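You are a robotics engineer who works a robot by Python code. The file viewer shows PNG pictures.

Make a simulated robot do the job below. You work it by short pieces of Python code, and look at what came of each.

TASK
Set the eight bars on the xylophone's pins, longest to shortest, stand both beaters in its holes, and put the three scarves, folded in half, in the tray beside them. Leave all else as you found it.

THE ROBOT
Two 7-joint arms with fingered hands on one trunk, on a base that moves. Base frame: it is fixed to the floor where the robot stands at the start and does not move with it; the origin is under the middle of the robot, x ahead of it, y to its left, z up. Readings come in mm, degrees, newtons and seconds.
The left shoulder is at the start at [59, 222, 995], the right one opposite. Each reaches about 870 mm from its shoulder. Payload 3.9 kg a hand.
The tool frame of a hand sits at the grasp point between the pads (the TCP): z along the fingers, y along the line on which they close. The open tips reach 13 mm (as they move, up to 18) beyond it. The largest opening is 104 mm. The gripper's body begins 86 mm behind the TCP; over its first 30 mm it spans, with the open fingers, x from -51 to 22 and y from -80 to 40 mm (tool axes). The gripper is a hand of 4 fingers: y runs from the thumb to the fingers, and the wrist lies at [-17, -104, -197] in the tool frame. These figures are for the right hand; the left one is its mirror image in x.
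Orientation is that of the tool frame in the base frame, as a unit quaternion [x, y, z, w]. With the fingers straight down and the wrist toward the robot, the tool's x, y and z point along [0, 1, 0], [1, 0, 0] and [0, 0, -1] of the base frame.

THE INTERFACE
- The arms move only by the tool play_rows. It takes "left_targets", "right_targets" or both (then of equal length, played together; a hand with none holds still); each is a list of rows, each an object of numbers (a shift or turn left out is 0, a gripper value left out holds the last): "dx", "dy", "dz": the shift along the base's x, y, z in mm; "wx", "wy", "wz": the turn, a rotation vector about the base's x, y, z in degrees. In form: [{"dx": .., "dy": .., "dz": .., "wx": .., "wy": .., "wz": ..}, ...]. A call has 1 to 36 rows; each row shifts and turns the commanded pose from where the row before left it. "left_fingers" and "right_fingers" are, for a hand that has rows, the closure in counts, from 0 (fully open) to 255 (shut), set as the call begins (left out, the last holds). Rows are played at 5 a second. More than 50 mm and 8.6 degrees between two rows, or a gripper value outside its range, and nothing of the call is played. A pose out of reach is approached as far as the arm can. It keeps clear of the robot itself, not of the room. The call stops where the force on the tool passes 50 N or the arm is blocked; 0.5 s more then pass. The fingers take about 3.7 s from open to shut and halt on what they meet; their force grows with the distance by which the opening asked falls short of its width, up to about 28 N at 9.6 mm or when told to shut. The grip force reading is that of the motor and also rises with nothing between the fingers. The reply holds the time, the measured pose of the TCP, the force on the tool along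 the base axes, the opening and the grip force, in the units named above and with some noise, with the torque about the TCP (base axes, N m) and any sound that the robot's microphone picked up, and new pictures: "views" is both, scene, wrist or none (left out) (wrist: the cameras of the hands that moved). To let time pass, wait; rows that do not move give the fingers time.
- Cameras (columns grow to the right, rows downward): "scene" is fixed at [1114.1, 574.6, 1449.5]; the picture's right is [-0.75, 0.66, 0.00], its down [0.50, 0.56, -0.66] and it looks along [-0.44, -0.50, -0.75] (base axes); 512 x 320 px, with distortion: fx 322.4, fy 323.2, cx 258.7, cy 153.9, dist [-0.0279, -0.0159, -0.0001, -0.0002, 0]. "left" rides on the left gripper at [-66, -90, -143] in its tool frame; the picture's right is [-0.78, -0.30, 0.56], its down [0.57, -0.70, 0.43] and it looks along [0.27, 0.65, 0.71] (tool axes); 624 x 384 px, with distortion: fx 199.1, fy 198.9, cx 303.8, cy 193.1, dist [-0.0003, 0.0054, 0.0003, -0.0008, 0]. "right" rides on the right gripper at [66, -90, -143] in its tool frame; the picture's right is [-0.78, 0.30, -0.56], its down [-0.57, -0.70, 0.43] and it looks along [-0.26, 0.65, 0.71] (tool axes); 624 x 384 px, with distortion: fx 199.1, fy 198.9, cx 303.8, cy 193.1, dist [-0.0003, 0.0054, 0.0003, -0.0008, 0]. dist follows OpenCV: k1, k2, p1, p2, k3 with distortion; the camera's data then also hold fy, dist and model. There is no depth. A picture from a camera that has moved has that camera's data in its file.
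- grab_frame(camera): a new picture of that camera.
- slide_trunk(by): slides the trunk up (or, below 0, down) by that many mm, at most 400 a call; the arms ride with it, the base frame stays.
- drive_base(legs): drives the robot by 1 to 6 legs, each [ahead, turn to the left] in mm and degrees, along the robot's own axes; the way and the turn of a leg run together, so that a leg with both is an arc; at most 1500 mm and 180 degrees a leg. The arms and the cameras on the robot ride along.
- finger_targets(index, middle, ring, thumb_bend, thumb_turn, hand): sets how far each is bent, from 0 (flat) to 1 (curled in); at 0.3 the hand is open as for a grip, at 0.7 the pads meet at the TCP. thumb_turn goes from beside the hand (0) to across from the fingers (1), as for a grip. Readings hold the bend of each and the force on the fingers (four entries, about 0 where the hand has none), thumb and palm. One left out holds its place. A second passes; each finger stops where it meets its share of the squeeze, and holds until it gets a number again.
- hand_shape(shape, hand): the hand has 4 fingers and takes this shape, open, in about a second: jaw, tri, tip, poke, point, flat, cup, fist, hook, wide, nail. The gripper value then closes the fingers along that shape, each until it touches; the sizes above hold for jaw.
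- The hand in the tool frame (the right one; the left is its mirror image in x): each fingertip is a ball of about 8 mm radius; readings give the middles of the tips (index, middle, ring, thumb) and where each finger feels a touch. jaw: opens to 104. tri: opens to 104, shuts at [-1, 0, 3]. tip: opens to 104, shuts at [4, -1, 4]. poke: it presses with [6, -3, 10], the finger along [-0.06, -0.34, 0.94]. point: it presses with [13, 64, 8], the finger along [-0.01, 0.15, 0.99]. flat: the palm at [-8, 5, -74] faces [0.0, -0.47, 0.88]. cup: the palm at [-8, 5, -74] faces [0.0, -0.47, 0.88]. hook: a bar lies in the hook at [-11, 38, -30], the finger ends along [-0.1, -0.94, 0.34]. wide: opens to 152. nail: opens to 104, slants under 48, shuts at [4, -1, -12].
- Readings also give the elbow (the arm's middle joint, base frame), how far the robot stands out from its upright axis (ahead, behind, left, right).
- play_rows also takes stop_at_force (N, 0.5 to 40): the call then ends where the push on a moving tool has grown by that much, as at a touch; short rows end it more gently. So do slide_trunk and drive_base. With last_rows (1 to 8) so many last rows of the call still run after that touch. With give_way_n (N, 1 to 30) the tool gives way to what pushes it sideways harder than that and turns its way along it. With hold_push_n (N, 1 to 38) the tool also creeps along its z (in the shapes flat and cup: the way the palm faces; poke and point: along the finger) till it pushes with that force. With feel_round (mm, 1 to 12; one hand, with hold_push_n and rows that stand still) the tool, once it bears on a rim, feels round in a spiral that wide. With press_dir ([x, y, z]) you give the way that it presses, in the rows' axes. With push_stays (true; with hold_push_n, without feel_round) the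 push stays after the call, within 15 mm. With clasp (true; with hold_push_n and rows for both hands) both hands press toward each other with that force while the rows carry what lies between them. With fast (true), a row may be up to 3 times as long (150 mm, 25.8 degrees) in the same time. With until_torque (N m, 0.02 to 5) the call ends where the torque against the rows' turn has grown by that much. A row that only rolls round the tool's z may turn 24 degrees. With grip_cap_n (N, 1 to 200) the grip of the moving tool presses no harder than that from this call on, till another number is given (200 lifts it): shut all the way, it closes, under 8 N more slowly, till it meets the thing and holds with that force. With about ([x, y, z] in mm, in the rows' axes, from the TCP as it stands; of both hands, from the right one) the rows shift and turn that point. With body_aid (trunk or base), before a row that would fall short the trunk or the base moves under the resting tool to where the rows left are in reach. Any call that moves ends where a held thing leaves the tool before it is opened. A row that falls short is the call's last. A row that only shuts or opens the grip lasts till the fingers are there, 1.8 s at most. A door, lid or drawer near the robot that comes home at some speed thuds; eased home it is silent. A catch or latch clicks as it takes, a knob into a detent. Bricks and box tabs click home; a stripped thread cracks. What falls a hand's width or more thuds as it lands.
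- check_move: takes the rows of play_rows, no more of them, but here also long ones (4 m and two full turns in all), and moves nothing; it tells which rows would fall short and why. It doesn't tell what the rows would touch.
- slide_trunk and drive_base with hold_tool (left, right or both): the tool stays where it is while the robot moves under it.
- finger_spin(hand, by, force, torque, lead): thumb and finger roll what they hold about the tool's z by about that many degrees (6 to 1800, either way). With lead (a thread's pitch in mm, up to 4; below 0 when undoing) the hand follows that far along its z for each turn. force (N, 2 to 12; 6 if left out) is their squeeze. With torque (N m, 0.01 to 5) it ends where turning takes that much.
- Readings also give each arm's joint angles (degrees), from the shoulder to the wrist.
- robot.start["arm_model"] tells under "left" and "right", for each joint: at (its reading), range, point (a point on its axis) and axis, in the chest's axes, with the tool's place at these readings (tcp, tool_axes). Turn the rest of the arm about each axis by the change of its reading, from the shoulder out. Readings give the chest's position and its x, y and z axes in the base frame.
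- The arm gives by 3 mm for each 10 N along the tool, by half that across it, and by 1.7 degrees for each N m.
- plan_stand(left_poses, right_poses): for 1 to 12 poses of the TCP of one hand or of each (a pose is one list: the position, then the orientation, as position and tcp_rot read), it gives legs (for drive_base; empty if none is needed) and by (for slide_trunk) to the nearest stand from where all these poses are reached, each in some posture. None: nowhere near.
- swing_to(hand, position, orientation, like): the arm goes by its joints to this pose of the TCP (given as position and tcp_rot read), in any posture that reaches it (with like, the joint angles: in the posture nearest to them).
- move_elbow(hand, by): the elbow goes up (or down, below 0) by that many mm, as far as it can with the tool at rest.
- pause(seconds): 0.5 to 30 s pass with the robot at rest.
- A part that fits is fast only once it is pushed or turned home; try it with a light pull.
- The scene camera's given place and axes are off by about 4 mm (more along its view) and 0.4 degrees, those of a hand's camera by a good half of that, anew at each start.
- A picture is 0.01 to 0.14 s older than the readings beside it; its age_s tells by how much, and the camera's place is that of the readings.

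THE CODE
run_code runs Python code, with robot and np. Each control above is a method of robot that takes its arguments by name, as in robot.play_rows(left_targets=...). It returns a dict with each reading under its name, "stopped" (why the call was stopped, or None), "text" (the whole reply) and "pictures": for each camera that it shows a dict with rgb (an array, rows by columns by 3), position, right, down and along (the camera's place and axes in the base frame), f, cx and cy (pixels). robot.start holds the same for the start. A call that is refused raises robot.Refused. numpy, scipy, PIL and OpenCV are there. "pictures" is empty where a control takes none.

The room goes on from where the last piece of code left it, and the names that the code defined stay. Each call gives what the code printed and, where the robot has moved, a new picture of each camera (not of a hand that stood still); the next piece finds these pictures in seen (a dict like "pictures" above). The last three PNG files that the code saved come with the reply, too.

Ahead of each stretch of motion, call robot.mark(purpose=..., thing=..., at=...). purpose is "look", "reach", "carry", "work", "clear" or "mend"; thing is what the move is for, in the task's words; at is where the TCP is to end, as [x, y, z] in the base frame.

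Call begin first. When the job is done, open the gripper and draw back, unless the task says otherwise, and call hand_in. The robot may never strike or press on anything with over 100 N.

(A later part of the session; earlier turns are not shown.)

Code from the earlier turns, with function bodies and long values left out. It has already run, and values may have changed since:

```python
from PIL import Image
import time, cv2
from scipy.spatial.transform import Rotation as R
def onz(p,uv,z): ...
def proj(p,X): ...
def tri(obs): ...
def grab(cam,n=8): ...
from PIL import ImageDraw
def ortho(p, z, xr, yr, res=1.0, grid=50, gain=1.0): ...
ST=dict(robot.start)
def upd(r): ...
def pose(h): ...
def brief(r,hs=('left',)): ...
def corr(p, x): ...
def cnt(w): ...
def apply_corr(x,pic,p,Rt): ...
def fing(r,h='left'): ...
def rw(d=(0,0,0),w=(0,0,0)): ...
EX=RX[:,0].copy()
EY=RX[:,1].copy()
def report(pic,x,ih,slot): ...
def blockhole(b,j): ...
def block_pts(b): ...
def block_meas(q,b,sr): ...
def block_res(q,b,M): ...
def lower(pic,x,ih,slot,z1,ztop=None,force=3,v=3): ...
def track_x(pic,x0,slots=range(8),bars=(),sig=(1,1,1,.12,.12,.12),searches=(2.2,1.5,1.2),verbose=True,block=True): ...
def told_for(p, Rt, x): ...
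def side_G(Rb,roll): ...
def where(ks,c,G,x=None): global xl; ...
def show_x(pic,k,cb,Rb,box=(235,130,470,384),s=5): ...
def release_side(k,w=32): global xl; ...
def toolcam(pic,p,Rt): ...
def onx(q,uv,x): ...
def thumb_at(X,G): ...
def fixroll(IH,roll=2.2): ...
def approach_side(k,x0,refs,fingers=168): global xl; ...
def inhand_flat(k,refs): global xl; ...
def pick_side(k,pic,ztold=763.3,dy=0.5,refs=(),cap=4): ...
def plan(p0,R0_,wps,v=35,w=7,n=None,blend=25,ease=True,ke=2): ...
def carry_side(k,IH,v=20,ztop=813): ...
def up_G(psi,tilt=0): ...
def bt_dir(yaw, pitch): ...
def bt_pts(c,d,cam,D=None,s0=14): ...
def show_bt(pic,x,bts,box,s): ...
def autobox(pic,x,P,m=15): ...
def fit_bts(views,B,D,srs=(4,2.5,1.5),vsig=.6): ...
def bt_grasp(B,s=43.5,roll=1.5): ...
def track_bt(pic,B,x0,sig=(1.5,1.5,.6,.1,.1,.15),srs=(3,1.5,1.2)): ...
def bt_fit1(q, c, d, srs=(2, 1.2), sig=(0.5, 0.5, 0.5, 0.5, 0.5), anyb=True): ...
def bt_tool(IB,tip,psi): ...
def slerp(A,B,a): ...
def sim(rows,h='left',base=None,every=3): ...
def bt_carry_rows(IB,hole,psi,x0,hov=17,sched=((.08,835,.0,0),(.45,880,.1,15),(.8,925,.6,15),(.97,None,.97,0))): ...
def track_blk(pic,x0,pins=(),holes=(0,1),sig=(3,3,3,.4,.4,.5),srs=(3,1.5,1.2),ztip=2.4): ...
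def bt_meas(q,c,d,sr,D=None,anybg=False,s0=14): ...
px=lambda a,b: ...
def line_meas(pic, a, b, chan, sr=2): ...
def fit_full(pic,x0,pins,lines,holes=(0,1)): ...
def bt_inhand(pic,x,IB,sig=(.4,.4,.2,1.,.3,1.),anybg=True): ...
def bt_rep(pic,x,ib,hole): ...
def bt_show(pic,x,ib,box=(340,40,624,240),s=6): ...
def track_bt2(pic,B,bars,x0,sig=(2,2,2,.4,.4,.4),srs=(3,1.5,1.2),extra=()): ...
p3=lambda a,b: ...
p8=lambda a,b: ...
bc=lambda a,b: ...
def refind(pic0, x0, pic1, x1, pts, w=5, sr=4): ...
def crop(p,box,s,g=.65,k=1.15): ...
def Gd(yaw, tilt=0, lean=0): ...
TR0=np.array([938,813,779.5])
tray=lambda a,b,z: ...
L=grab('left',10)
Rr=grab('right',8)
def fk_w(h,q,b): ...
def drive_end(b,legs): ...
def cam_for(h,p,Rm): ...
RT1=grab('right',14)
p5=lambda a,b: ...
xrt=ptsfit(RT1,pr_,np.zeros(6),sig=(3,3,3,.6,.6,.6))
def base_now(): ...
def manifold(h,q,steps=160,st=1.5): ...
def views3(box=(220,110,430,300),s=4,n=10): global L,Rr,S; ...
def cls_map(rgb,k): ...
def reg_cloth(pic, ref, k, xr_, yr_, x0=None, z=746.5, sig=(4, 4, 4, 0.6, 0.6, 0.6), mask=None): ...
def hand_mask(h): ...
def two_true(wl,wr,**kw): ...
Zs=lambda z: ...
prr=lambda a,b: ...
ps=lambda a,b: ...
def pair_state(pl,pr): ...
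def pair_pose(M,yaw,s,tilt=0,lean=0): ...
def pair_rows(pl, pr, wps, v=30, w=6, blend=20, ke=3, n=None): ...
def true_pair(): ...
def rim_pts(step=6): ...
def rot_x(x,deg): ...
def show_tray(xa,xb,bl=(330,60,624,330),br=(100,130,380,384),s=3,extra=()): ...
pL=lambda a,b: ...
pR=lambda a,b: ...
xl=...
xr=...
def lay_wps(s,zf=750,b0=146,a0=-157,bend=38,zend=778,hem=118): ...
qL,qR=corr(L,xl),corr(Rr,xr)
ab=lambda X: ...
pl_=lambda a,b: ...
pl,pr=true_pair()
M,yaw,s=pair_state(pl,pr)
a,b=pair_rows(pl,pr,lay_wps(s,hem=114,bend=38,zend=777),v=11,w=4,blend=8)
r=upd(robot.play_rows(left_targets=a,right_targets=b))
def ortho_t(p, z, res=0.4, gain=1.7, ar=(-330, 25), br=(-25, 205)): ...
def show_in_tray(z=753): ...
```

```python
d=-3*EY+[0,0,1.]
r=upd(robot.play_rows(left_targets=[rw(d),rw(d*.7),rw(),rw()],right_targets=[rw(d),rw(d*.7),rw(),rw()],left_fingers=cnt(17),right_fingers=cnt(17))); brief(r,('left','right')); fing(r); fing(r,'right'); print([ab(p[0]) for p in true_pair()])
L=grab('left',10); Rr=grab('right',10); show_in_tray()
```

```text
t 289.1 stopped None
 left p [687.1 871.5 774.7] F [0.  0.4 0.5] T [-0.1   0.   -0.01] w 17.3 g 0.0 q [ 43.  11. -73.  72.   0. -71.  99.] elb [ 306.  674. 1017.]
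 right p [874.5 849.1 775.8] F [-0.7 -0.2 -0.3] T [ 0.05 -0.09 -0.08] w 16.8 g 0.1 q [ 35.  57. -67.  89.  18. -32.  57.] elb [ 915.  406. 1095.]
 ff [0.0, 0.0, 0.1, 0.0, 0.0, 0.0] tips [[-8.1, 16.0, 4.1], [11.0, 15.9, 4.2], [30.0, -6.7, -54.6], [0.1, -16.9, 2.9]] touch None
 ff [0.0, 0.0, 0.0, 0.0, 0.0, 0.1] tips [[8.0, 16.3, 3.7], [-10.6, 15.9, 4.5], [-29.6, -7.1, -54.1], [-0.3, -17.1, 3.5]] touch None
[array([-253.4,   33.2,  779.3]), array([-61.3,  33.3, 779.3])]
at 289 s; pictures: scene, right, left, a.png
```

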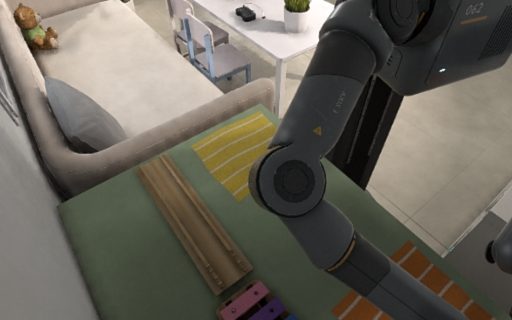

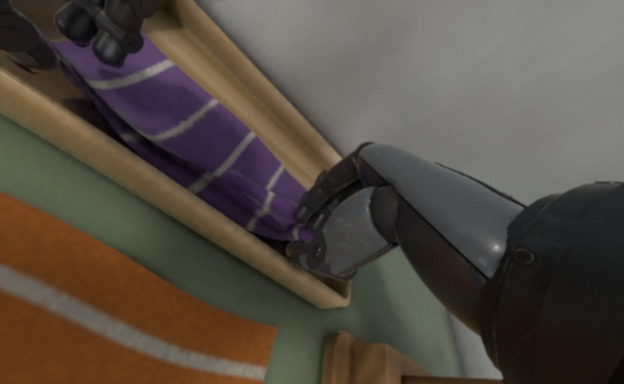

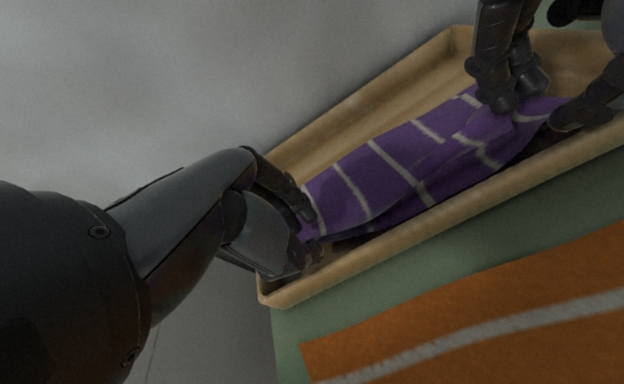

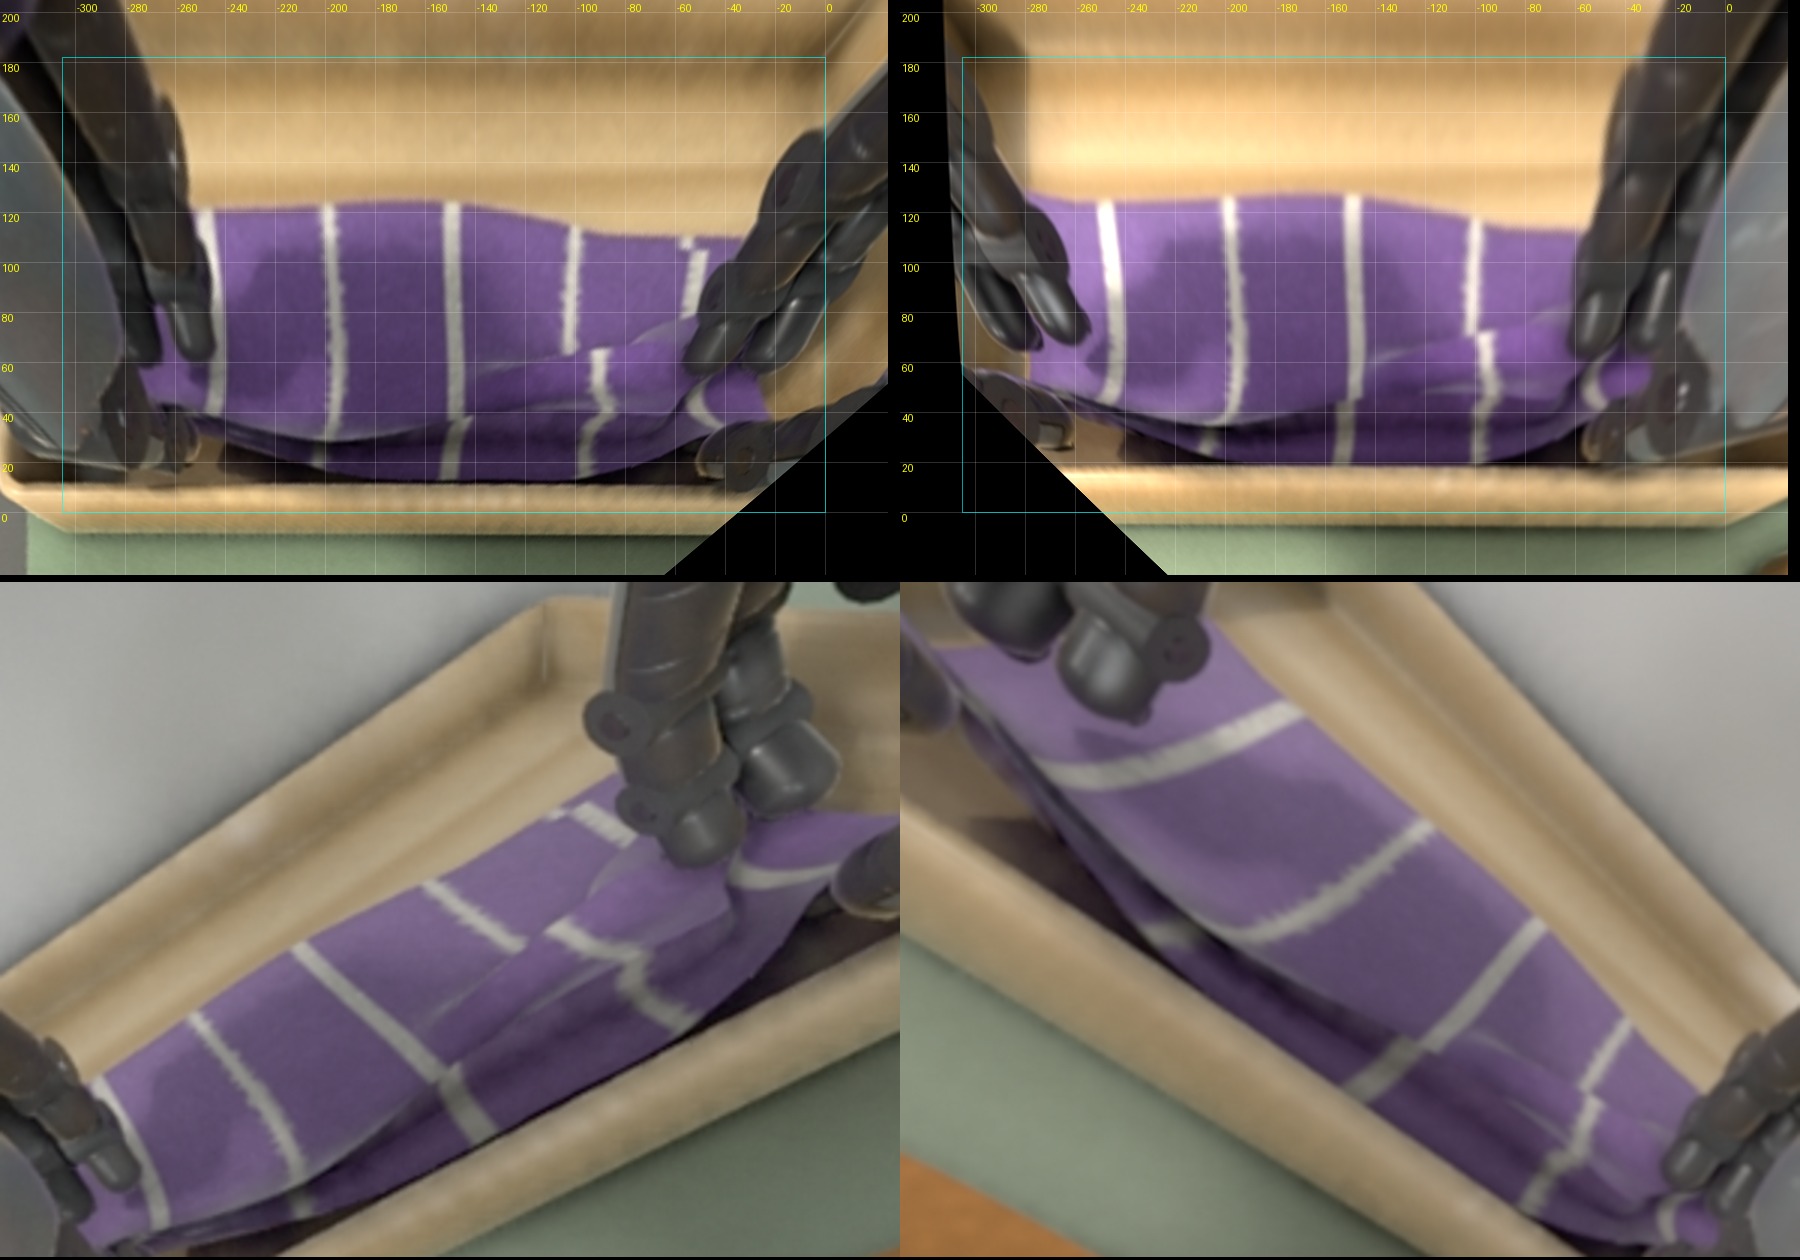

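```python
robot.mark(purpose='clear',thing='purple scarf',at=[float(v) for v in tray(-253,25,850)])
rows=[rw((0,0,3)),rw((0,0,7)),rw((0,0,12)),rw([0,0,17]-2*EY),rw([0,0,18]-4*EY),rw([0,0,12]-4*EY)]
r=upd(robot.play_rows(left_targets=rows,right_targets=rows)); brief(r,('left','right')); print([ab(p[0]) for p in true_pair()])
L=grab('left',14); Rr=grab('right',14)
def show_in_tray(z=753,bl=(290,60,590,285),br=(30,60,330,285)):
    W=Image.new('RGB',(1800,1260)); W.paste(ortho_t(corr(L,xl),z),(0,0)); W.paste(ortho_t(corr(Rr,xr),z,gain=2),(900,0))
    W.paste(crop(L,bl,3),(0,582)); W.paste(crop(Rr,br,3),(900,582)); W.save('a.png')
show_in_tray(bl=(300,110,600,335),br=(30,110,330,335))
```

```text
t 290.7 stopped None
 left p [686.2 860.5 844. ] F [0.2 0.2 0.3] T [-0.05  0.01 -0.01] w 17.3 g 0.0 q [ 44.  15. -69.  85.   3. -81.  95.] elb [ 295.  687. 1027.]
 right p [873.6 838.4 845.4] F [-0.8  0.  -0.3] T [ 0.04 -0.11 -0.08] w 16.8 g 0.0 q [ 38.  67. -66. 102.  25. -37.  55.] elb [ 936.  390. 1137.]
[array([-252.7,   22.8,  848.6]), array([-61.4,  23.7, 849. ])]
at 291 s; pictures: scene, right, left, a.png
```

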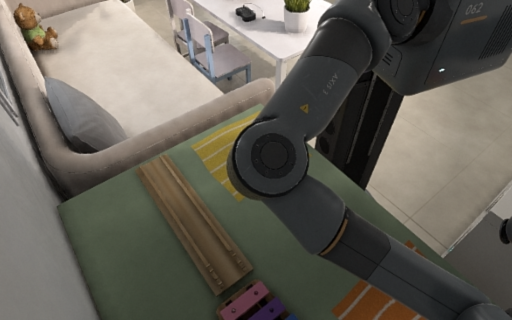

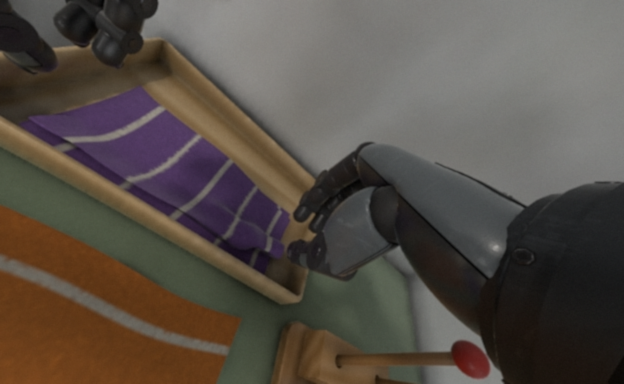

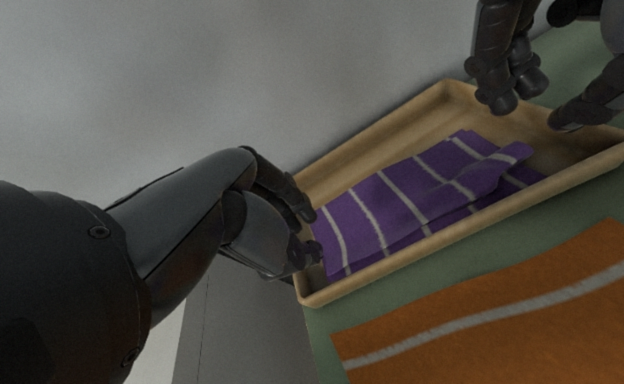

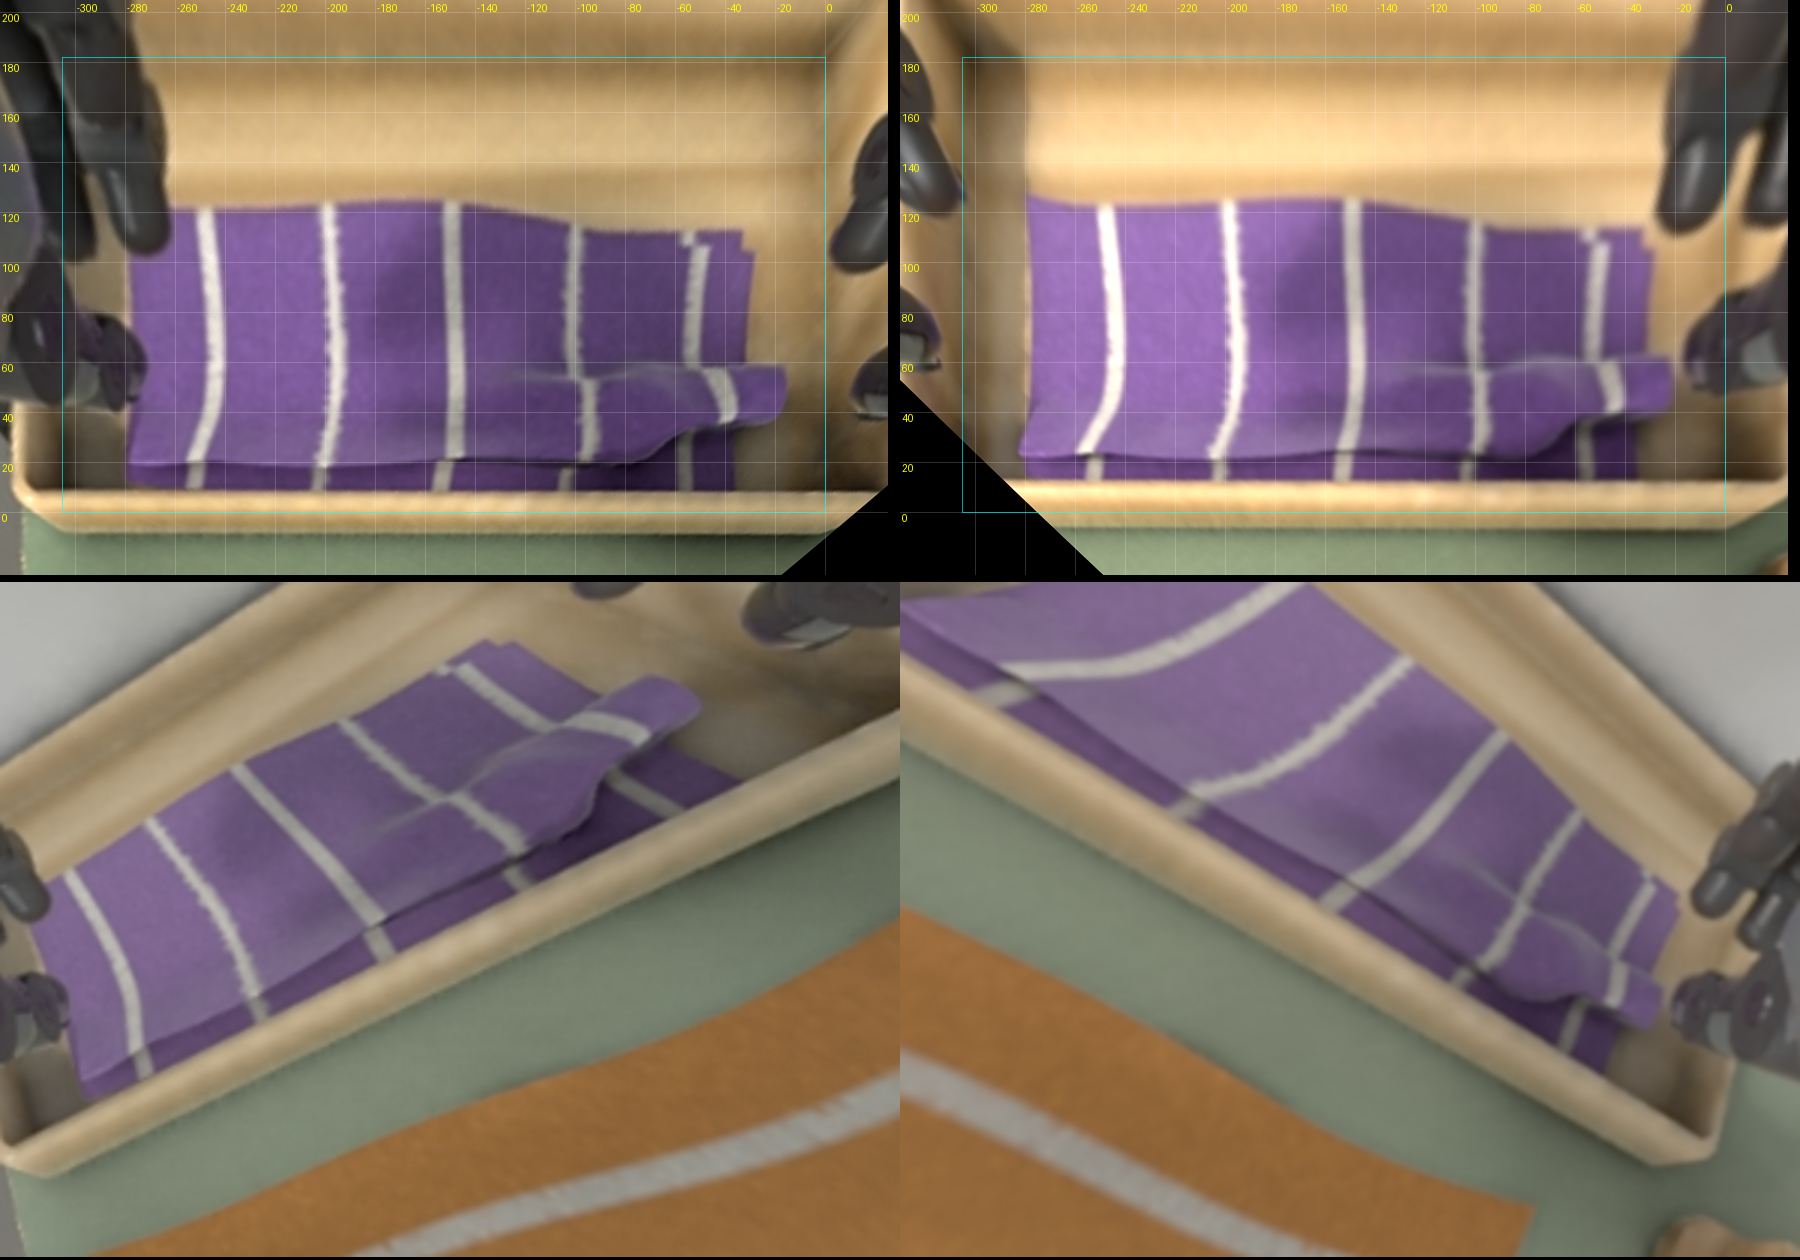

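```python
qL,qR=corr(L,xl),corr(Rr,xr)
pA=lambda a,b: np.array([300+a/3-.5,110+(b-582)/3-.5]); pB=lambda a,b: np.array([30+(a-900)/3-.5,110+(b-582)/3-.5])
for nm,a_,b_ in (('bump near',(645,742),(1610,1002)),('bump far',(570,722),(1615,963)),('bump end',(698,706),(1661,1020)),('s4 crease',(446,798),(1526,906)),('s4 lobe',(520,850),(1482,968)),('s3 lobe',(378,921),(1352,886)),('s2 lobe',(256,1001),(1196,797)),('s1 lobe',(139,1049),(1010,674)),('hem3',(237,765),(1503,736)),('hem4',(342,719),(1579,810)),('hem2',(149,819),(1408,657))):
    X,e=tri([(qL,pA(*a_)),(qR,pB(*b_))]); print(nm,ab(X),e)
W=Image.new('RGB',(1900,1000)); W.paste(crop(L,(420,115,560,235),7,.55,1.3),(0,0)); W.paste(crop(Rr,(190,175,310,290),7,.55,1.3),(1000,0)); W.save('a.png')
```

```text
bump near [-58.6  23.7 781.9] [2.12, 1.8]
bump far [-57.6  47.5 769.9] [0.47, 0.41]
bump end [-30.7  33.8 770.8] [3.98, 3.26]
s4 crease [-98.6  53.  756.4] [1.06, 1.04]
s4 lobe [-102.2   16.   768.5] [0.84, 0.81]
s3 lobe [-151.5   16.1  768.8] [0.42, 0.48]
s2 lobe [-201.2   15.5  760.9] [1.92, 2.62]
s1 lobe [-247.4   14.4  770.3] [0.79, 1.33]
hem3 [-148.9  122.9  753.8] [0.25, 0.27]
hem4 [-102.1  109.9  759.8] [0.26, 0.26]
hem2 [-198.7  120.4  756.8] [0.23, 0.27]
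at 291 s; pictures: a.png
```

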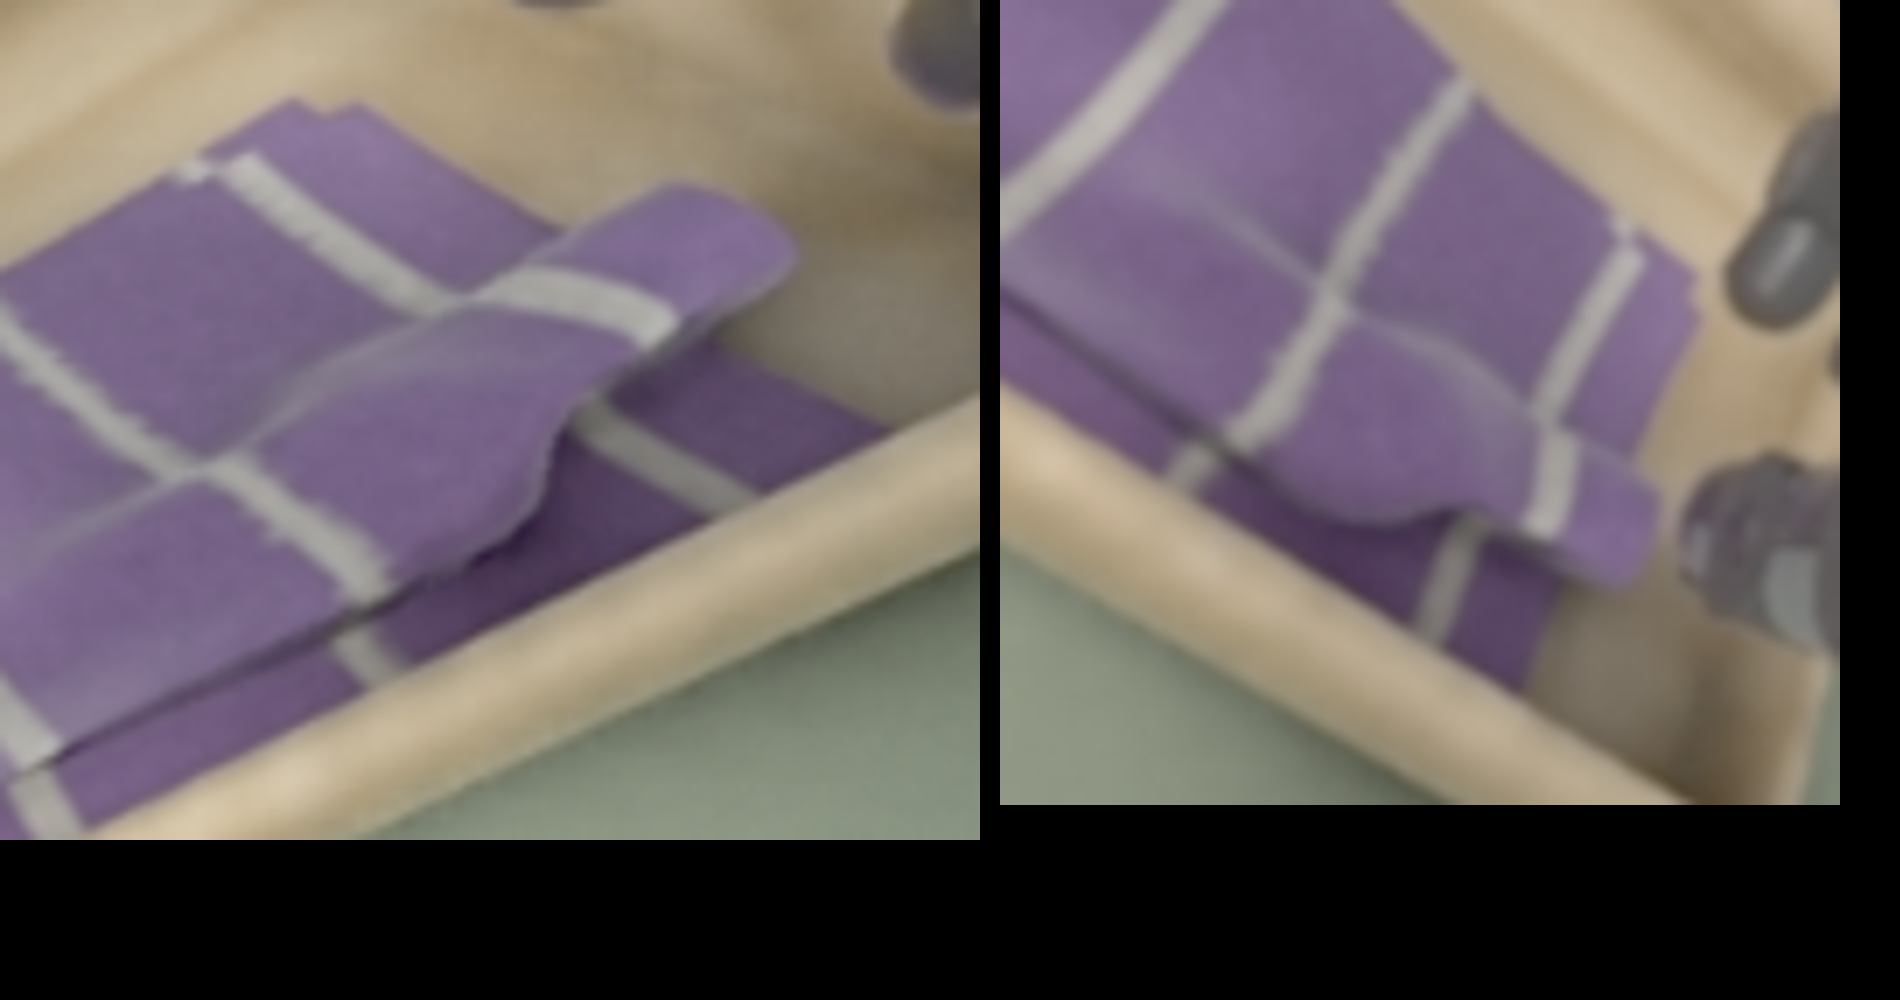

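```python
PL,PR=np.array([664,671,0.]),np.array([856.5,652,0.]); GP=Gd(84.4,-0.2)
a,b=two_true([(PL+[0,35,825],GP),(PL+Zs(778),GP)],[(PR+[0,35,825],GP),(PR+Zs(778),GP)],v=32,w=6,ke=3,blend=25)
t=robot.check_move(left_targets=a,right_targets=b)['text']; print(len(a),t[:100]); assert t.startswith('every')
robot.mark(purpose='reach',thing='orange scarf',at=[664.,671.,757.])
r=upd(robot.play_rows(left_targets=a,right_targets=b,left_fingers=cnt(41),right_fingers=cnt(41))); brief(r,('left','right')); fing(r); fing(r,'right')
L=grab('left',10); Rr=grab('right',10); REFO=corr(RT1,xrt)
xl=reg_cloth(L,REFO,'orange',(610,905),(560,810),x0=xl,mask=hand_mask('left')); xr=reg_cloth(Rr,REFO,'orange',(610,905),(560,810),x0=xr,mask=hand_mask('right'))
for h,pic,x,P_ in (('left',L,xl,PL),('right',Rr,xr,PR)):
    pt,Rt=apply_corr(x,pic,*pose(h)); print(h,pt-P_,'turn in tool axes',np.degrees(R.from_matrix(GP.T@Rt).as_rotvec()))
W=Image.new('RGB',(1830,680))
for i,p in enumerate((REFO,corr(L,xl),corr(Rr,xr))): W.paste(ortho(p,746.5,(590,930),(510,815),0.5,20,1.6),(610*i,0))
W.save('a.png')
```

```text
10 every row is in reach
left fingertips at the last pose, as now bent (base frame): [[673.0, 693.0, 76
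t 293.0 stopped None
 left p [664.1 677.  772.9] F [0.1 0.6 0.3] T [-0.11  0.    0.  ] w 40.3 g 0.2 q [ 32.   9. -83.  94.  -4. -95. 103.] elb [290. 626. 978.]
 right p [851.8 650.8 773.8] F [-0.6 -0.1 -0.2] T [ 0.04 -0.07 -0.05] w 39.0 g 0.1 q [  7.  83. -60. 118.   1. -27.  77.] elb [ 941.  268. 1165.]
 ff [0.0, 0.0, 0.0, 0.0, 0.0, 0.0] tips [[-9.1, 27.2, 4.1], [11.6, 28.1, 4.0], [30.0, -6.7, -54.6], [0.3, -28.7, 2.8]] touch None
 ff [0.0, 0.1, 0.0, 0.0, 0.0, 0.1] tips [[9.2, 26.7, 4.4], [-11.0, 28.4, 3.8], [-29.6, -7.1, -54.1], [0.6, -27.9, 2.5]] touch None
reg [ 1.82 -5.5   5.59 -0.31  0.6  -0.18] n 11165 res 0.26
reg [ 1.66 -2.6   1.34 -0.04 -0.23 -0.1 ] n 10564 res 0.23
left [  0.71  -0.11 778.55] turn in tool axes [ 0.36 -0.25  0.43]
right [ -2.32  -4.03 775.39] turn in tool axes [-0.98 -0.08  0.46]
at 293 s; pictures: scene, right, left, a.png
```

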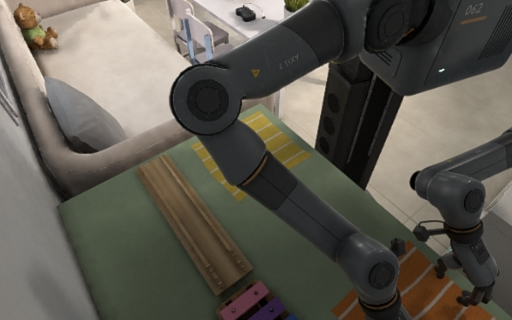

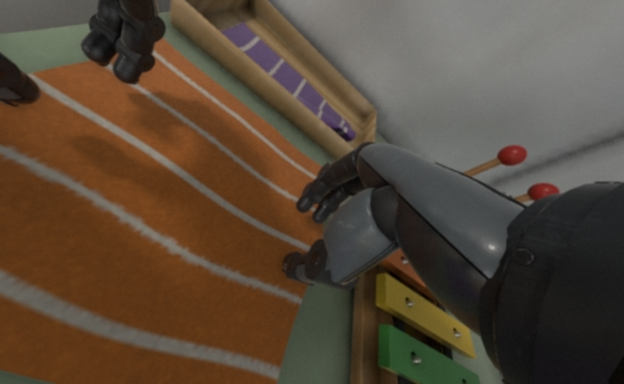

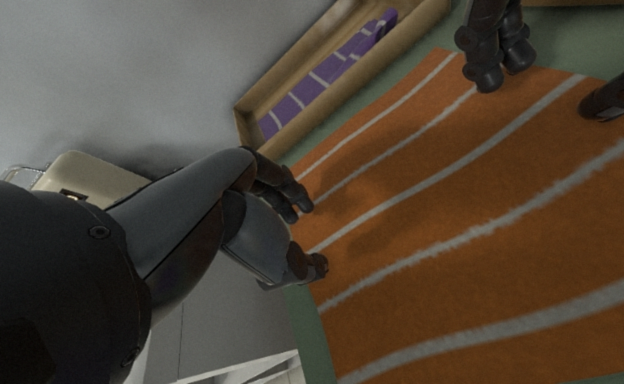

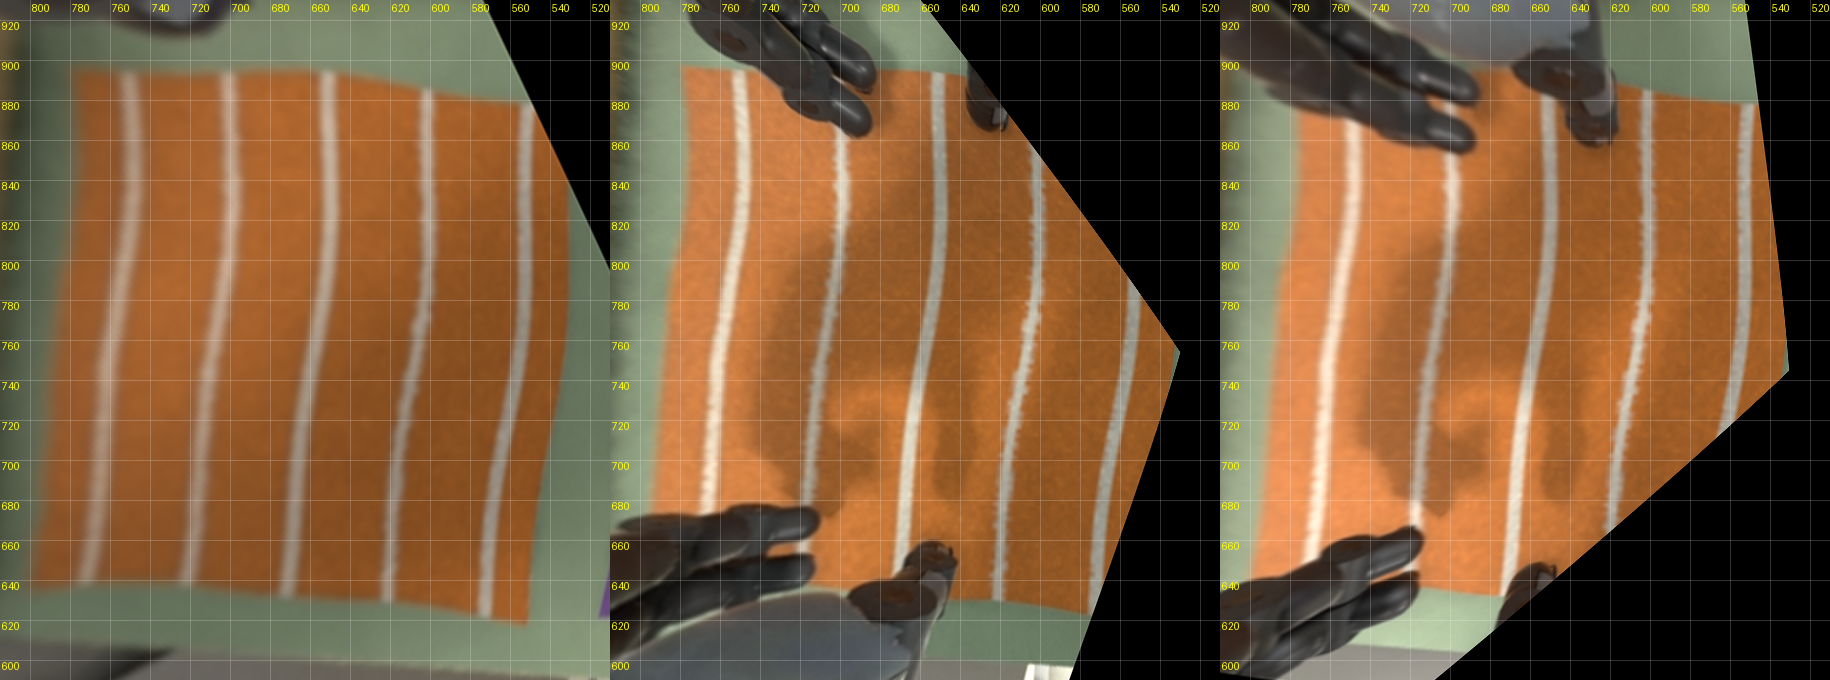

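```python
F0={h:(np.array(ST[h+'_ft_force']),np.array(ST[h+'_torque'])) for h in ('left','right')}
def bearing(r):
    for h in ('left','right'):
        F=np.array(r[h+'_ft_force'])-F0[h][0]; T=np.array(r[h+'_torque'])-F0[h][1]; Rt=pose(h)[1]
        print(h,'push %.1f'%F[2],'bears at tool y %.0f'%(-1000*(Rt[:,0]@T)/max(F[2],.5)))
a,b=two_true([(PL+Zs(766),GP),(PL+Zs(759.5),GP)],[(PR+Zs(763),GP),(PR+Zs(756.5),GP)],v=7,blend=3)
r=upd(robot.play_rows(left_targets=a,right_targets=b,stop_at_force=4)); brief(r,('left','right'))
robot.mark(purpose='work',thing='orange scarf',at=[664.,671.,757.])
r=upd(robot.play_rows(left_targets=[rw()]*5,right_targets=[rw()]*5,hold_push_n=4)); brief(r,('left','right')); fing(r); fing(r,'right'); bearing(r); print([p[0] for p in true_pair()])
```

```text
t 294.5 stopped None
 left p [663.6 678.  754. ] F [0.1 0.8 0.3] T [-0.14  0.    0.01] w 40.3 g 0.1 q [ 31.   8. -84.  91.  -5. -93. 104.] elb [292. 621. 976.]
 right p [854.1 654.6 755.2] F [-0.3 -0.1 -0.1] T [ 0.   -0.04 -0.03] w 39.0 g 0.1 q [  9.  80. -62. 114.   3. -26.  74.] elb [ 940.  275. 1151.]
t 296.0 stopped None
 left p [663.6 677.4 752.7] F [-0.3  1.2  3.5] T [-0.05  0.02 -0.01] w 40.5 g 0.1 q [ 31.   8. -84.  90.  -6. -92. 105.] elb [292. 621. 975.]
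 right p [854.  655.2 752.9] F [ 0.5 -0.5  4.1] T [ 0.08 -0.04 -0.05] w 40.0 g 0.1 q [  9.  80. -61. 114.   2. -26.  74.] elb [ 939.  275. 1148.]
 ff [0.0, 0.0, 0.1, 0.1, 0.0, 0.1] tips [[-9.1, 27.2, 4.1], [11.6, 28.1, 4.0], [30.0, -6.7, -54.6], [0.3, -28.7, 2.8]] touch None
 ff [0.0, 0.0, 0.0, 0.0, 0.0, 0.0] tips [[9.2, 26.7, 4.4], [-10.8, 27.2, 4.0], [-29.6, -7.1, -54.1], [0.5, -28.9, 2.8]] touch None
left push 3.2 bears at tool y 18
right push 4.3 bears at tool y 9
[array([664.  , 671.19, 758.36]), array([856.47, 652.35, 754.5 ])]
at 296 s; pictures: scene, right, left
```

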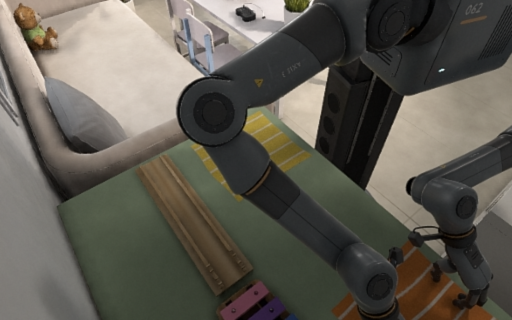

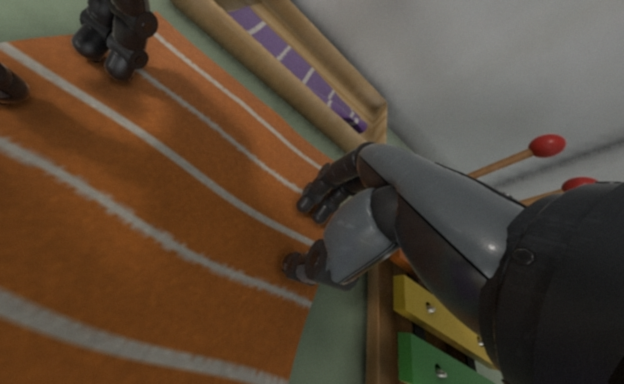

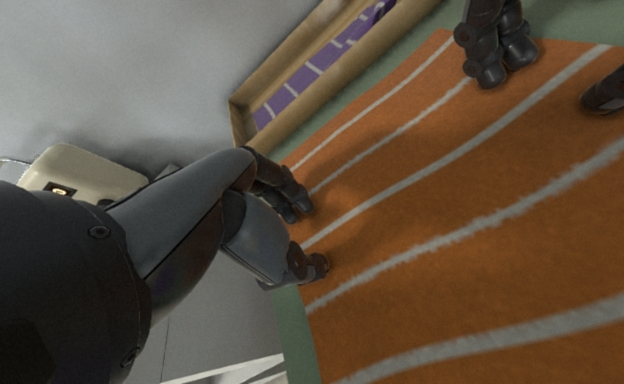

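```python
r=upd(robot.play_rows(left_targets=[rw()]*3,right_targets=[rw()]*3,left_fingers=255,right_fingers=255,hold_push_n=4,grip_cap_n=12)); brief(r,('left','right')); fing(r); fing(r,'right'); bearing(r)
views3((300,200,512,320),4)
```

```text
t 299.4 stopped stopped in row 2 (left hand): the held thing left the tool; the commanded pose is now the measured one
 left p [662.9 678.3 751.9] F [-0.4  1.   1.4] T [-0.09 -0.09 -0.03] w 0.0 g 12.3 q [ 31.   8. -84.  90.  -6. -92. 105.] elb [292. 620. 975.]
 right p [853.4 655.1 752. ] F [-0.3 -0.2  0.5] T [ 0.05 -0.04 -0.02] w 0.0 g 11.7 q [  9.  80. -62. 114.   3. -26.  74.] elb [ 939.  276. 1148.]
 ff [0.0, 0.0, 0.0, 0.0, 0.0, 0.1] tips [[-7.7, 0.8, 3.1], [11.0, -2.2, 2.0], [30.3, -4.9, -64.2], [0.0, -9.1, 1.7]] touch None
 ff [0.1, 0.1, 0.0, 0.0, 0.0, 0.0] tips [[7.5, 14.3, 3.1], [-10.8, 1.5, 3.3], [-29.3, -7.3, -62.2], [2.1, 3.3, 0.9]] touch None
left push 1.1 bears at tool y 25
right push 0.7 bears at tool y 10
at 299 s; pictures: scene, right, left, a.png
```

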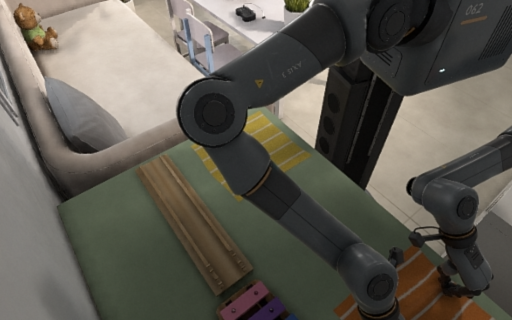

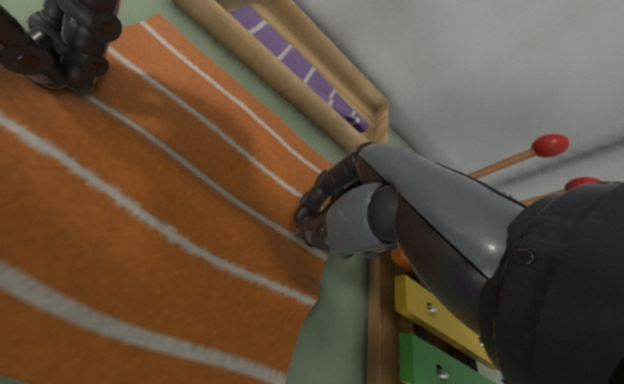

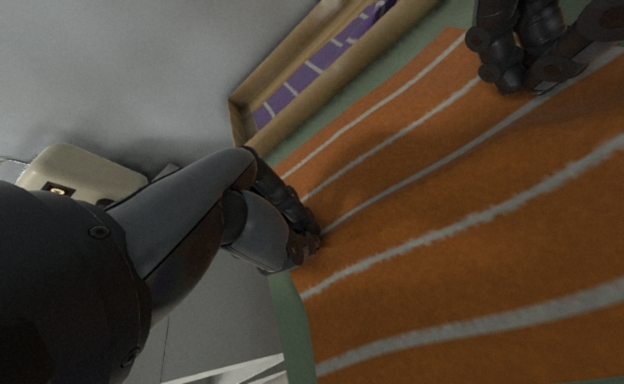

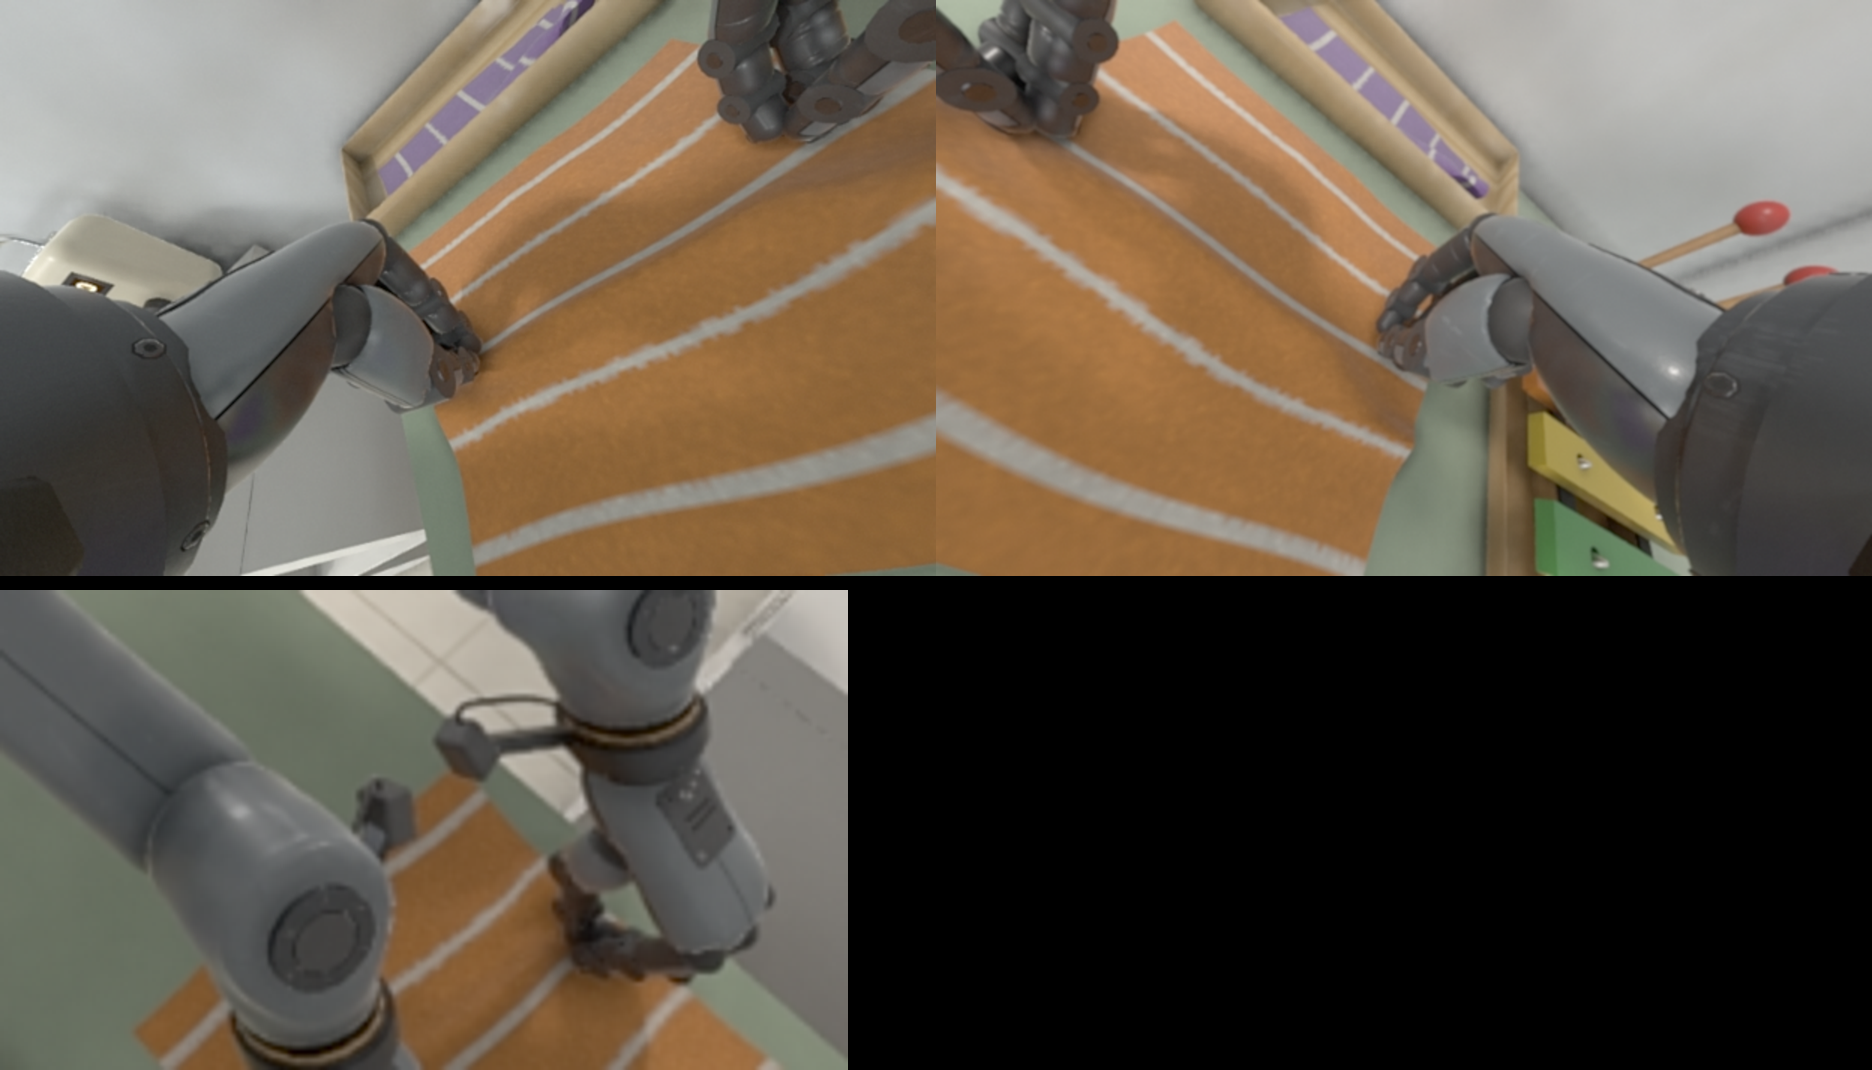

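```python
W=Image.new('RGB',(1830,1400))
for i,p in enumerate((REFO,corr(L,xl),corr(Rr,xr))): W.paste(ortho(p,746.5,(590,930),(510,815),0.5,20,1.6),(610*i,0))
W.paste(crop(L,(440,0,624,140),5),(0,690)); W.paste(crop(Rr,(0,0,170,140),5),(950,690))
W.save('a.png')
```

```text
at 299 s; pictures: a.png
```

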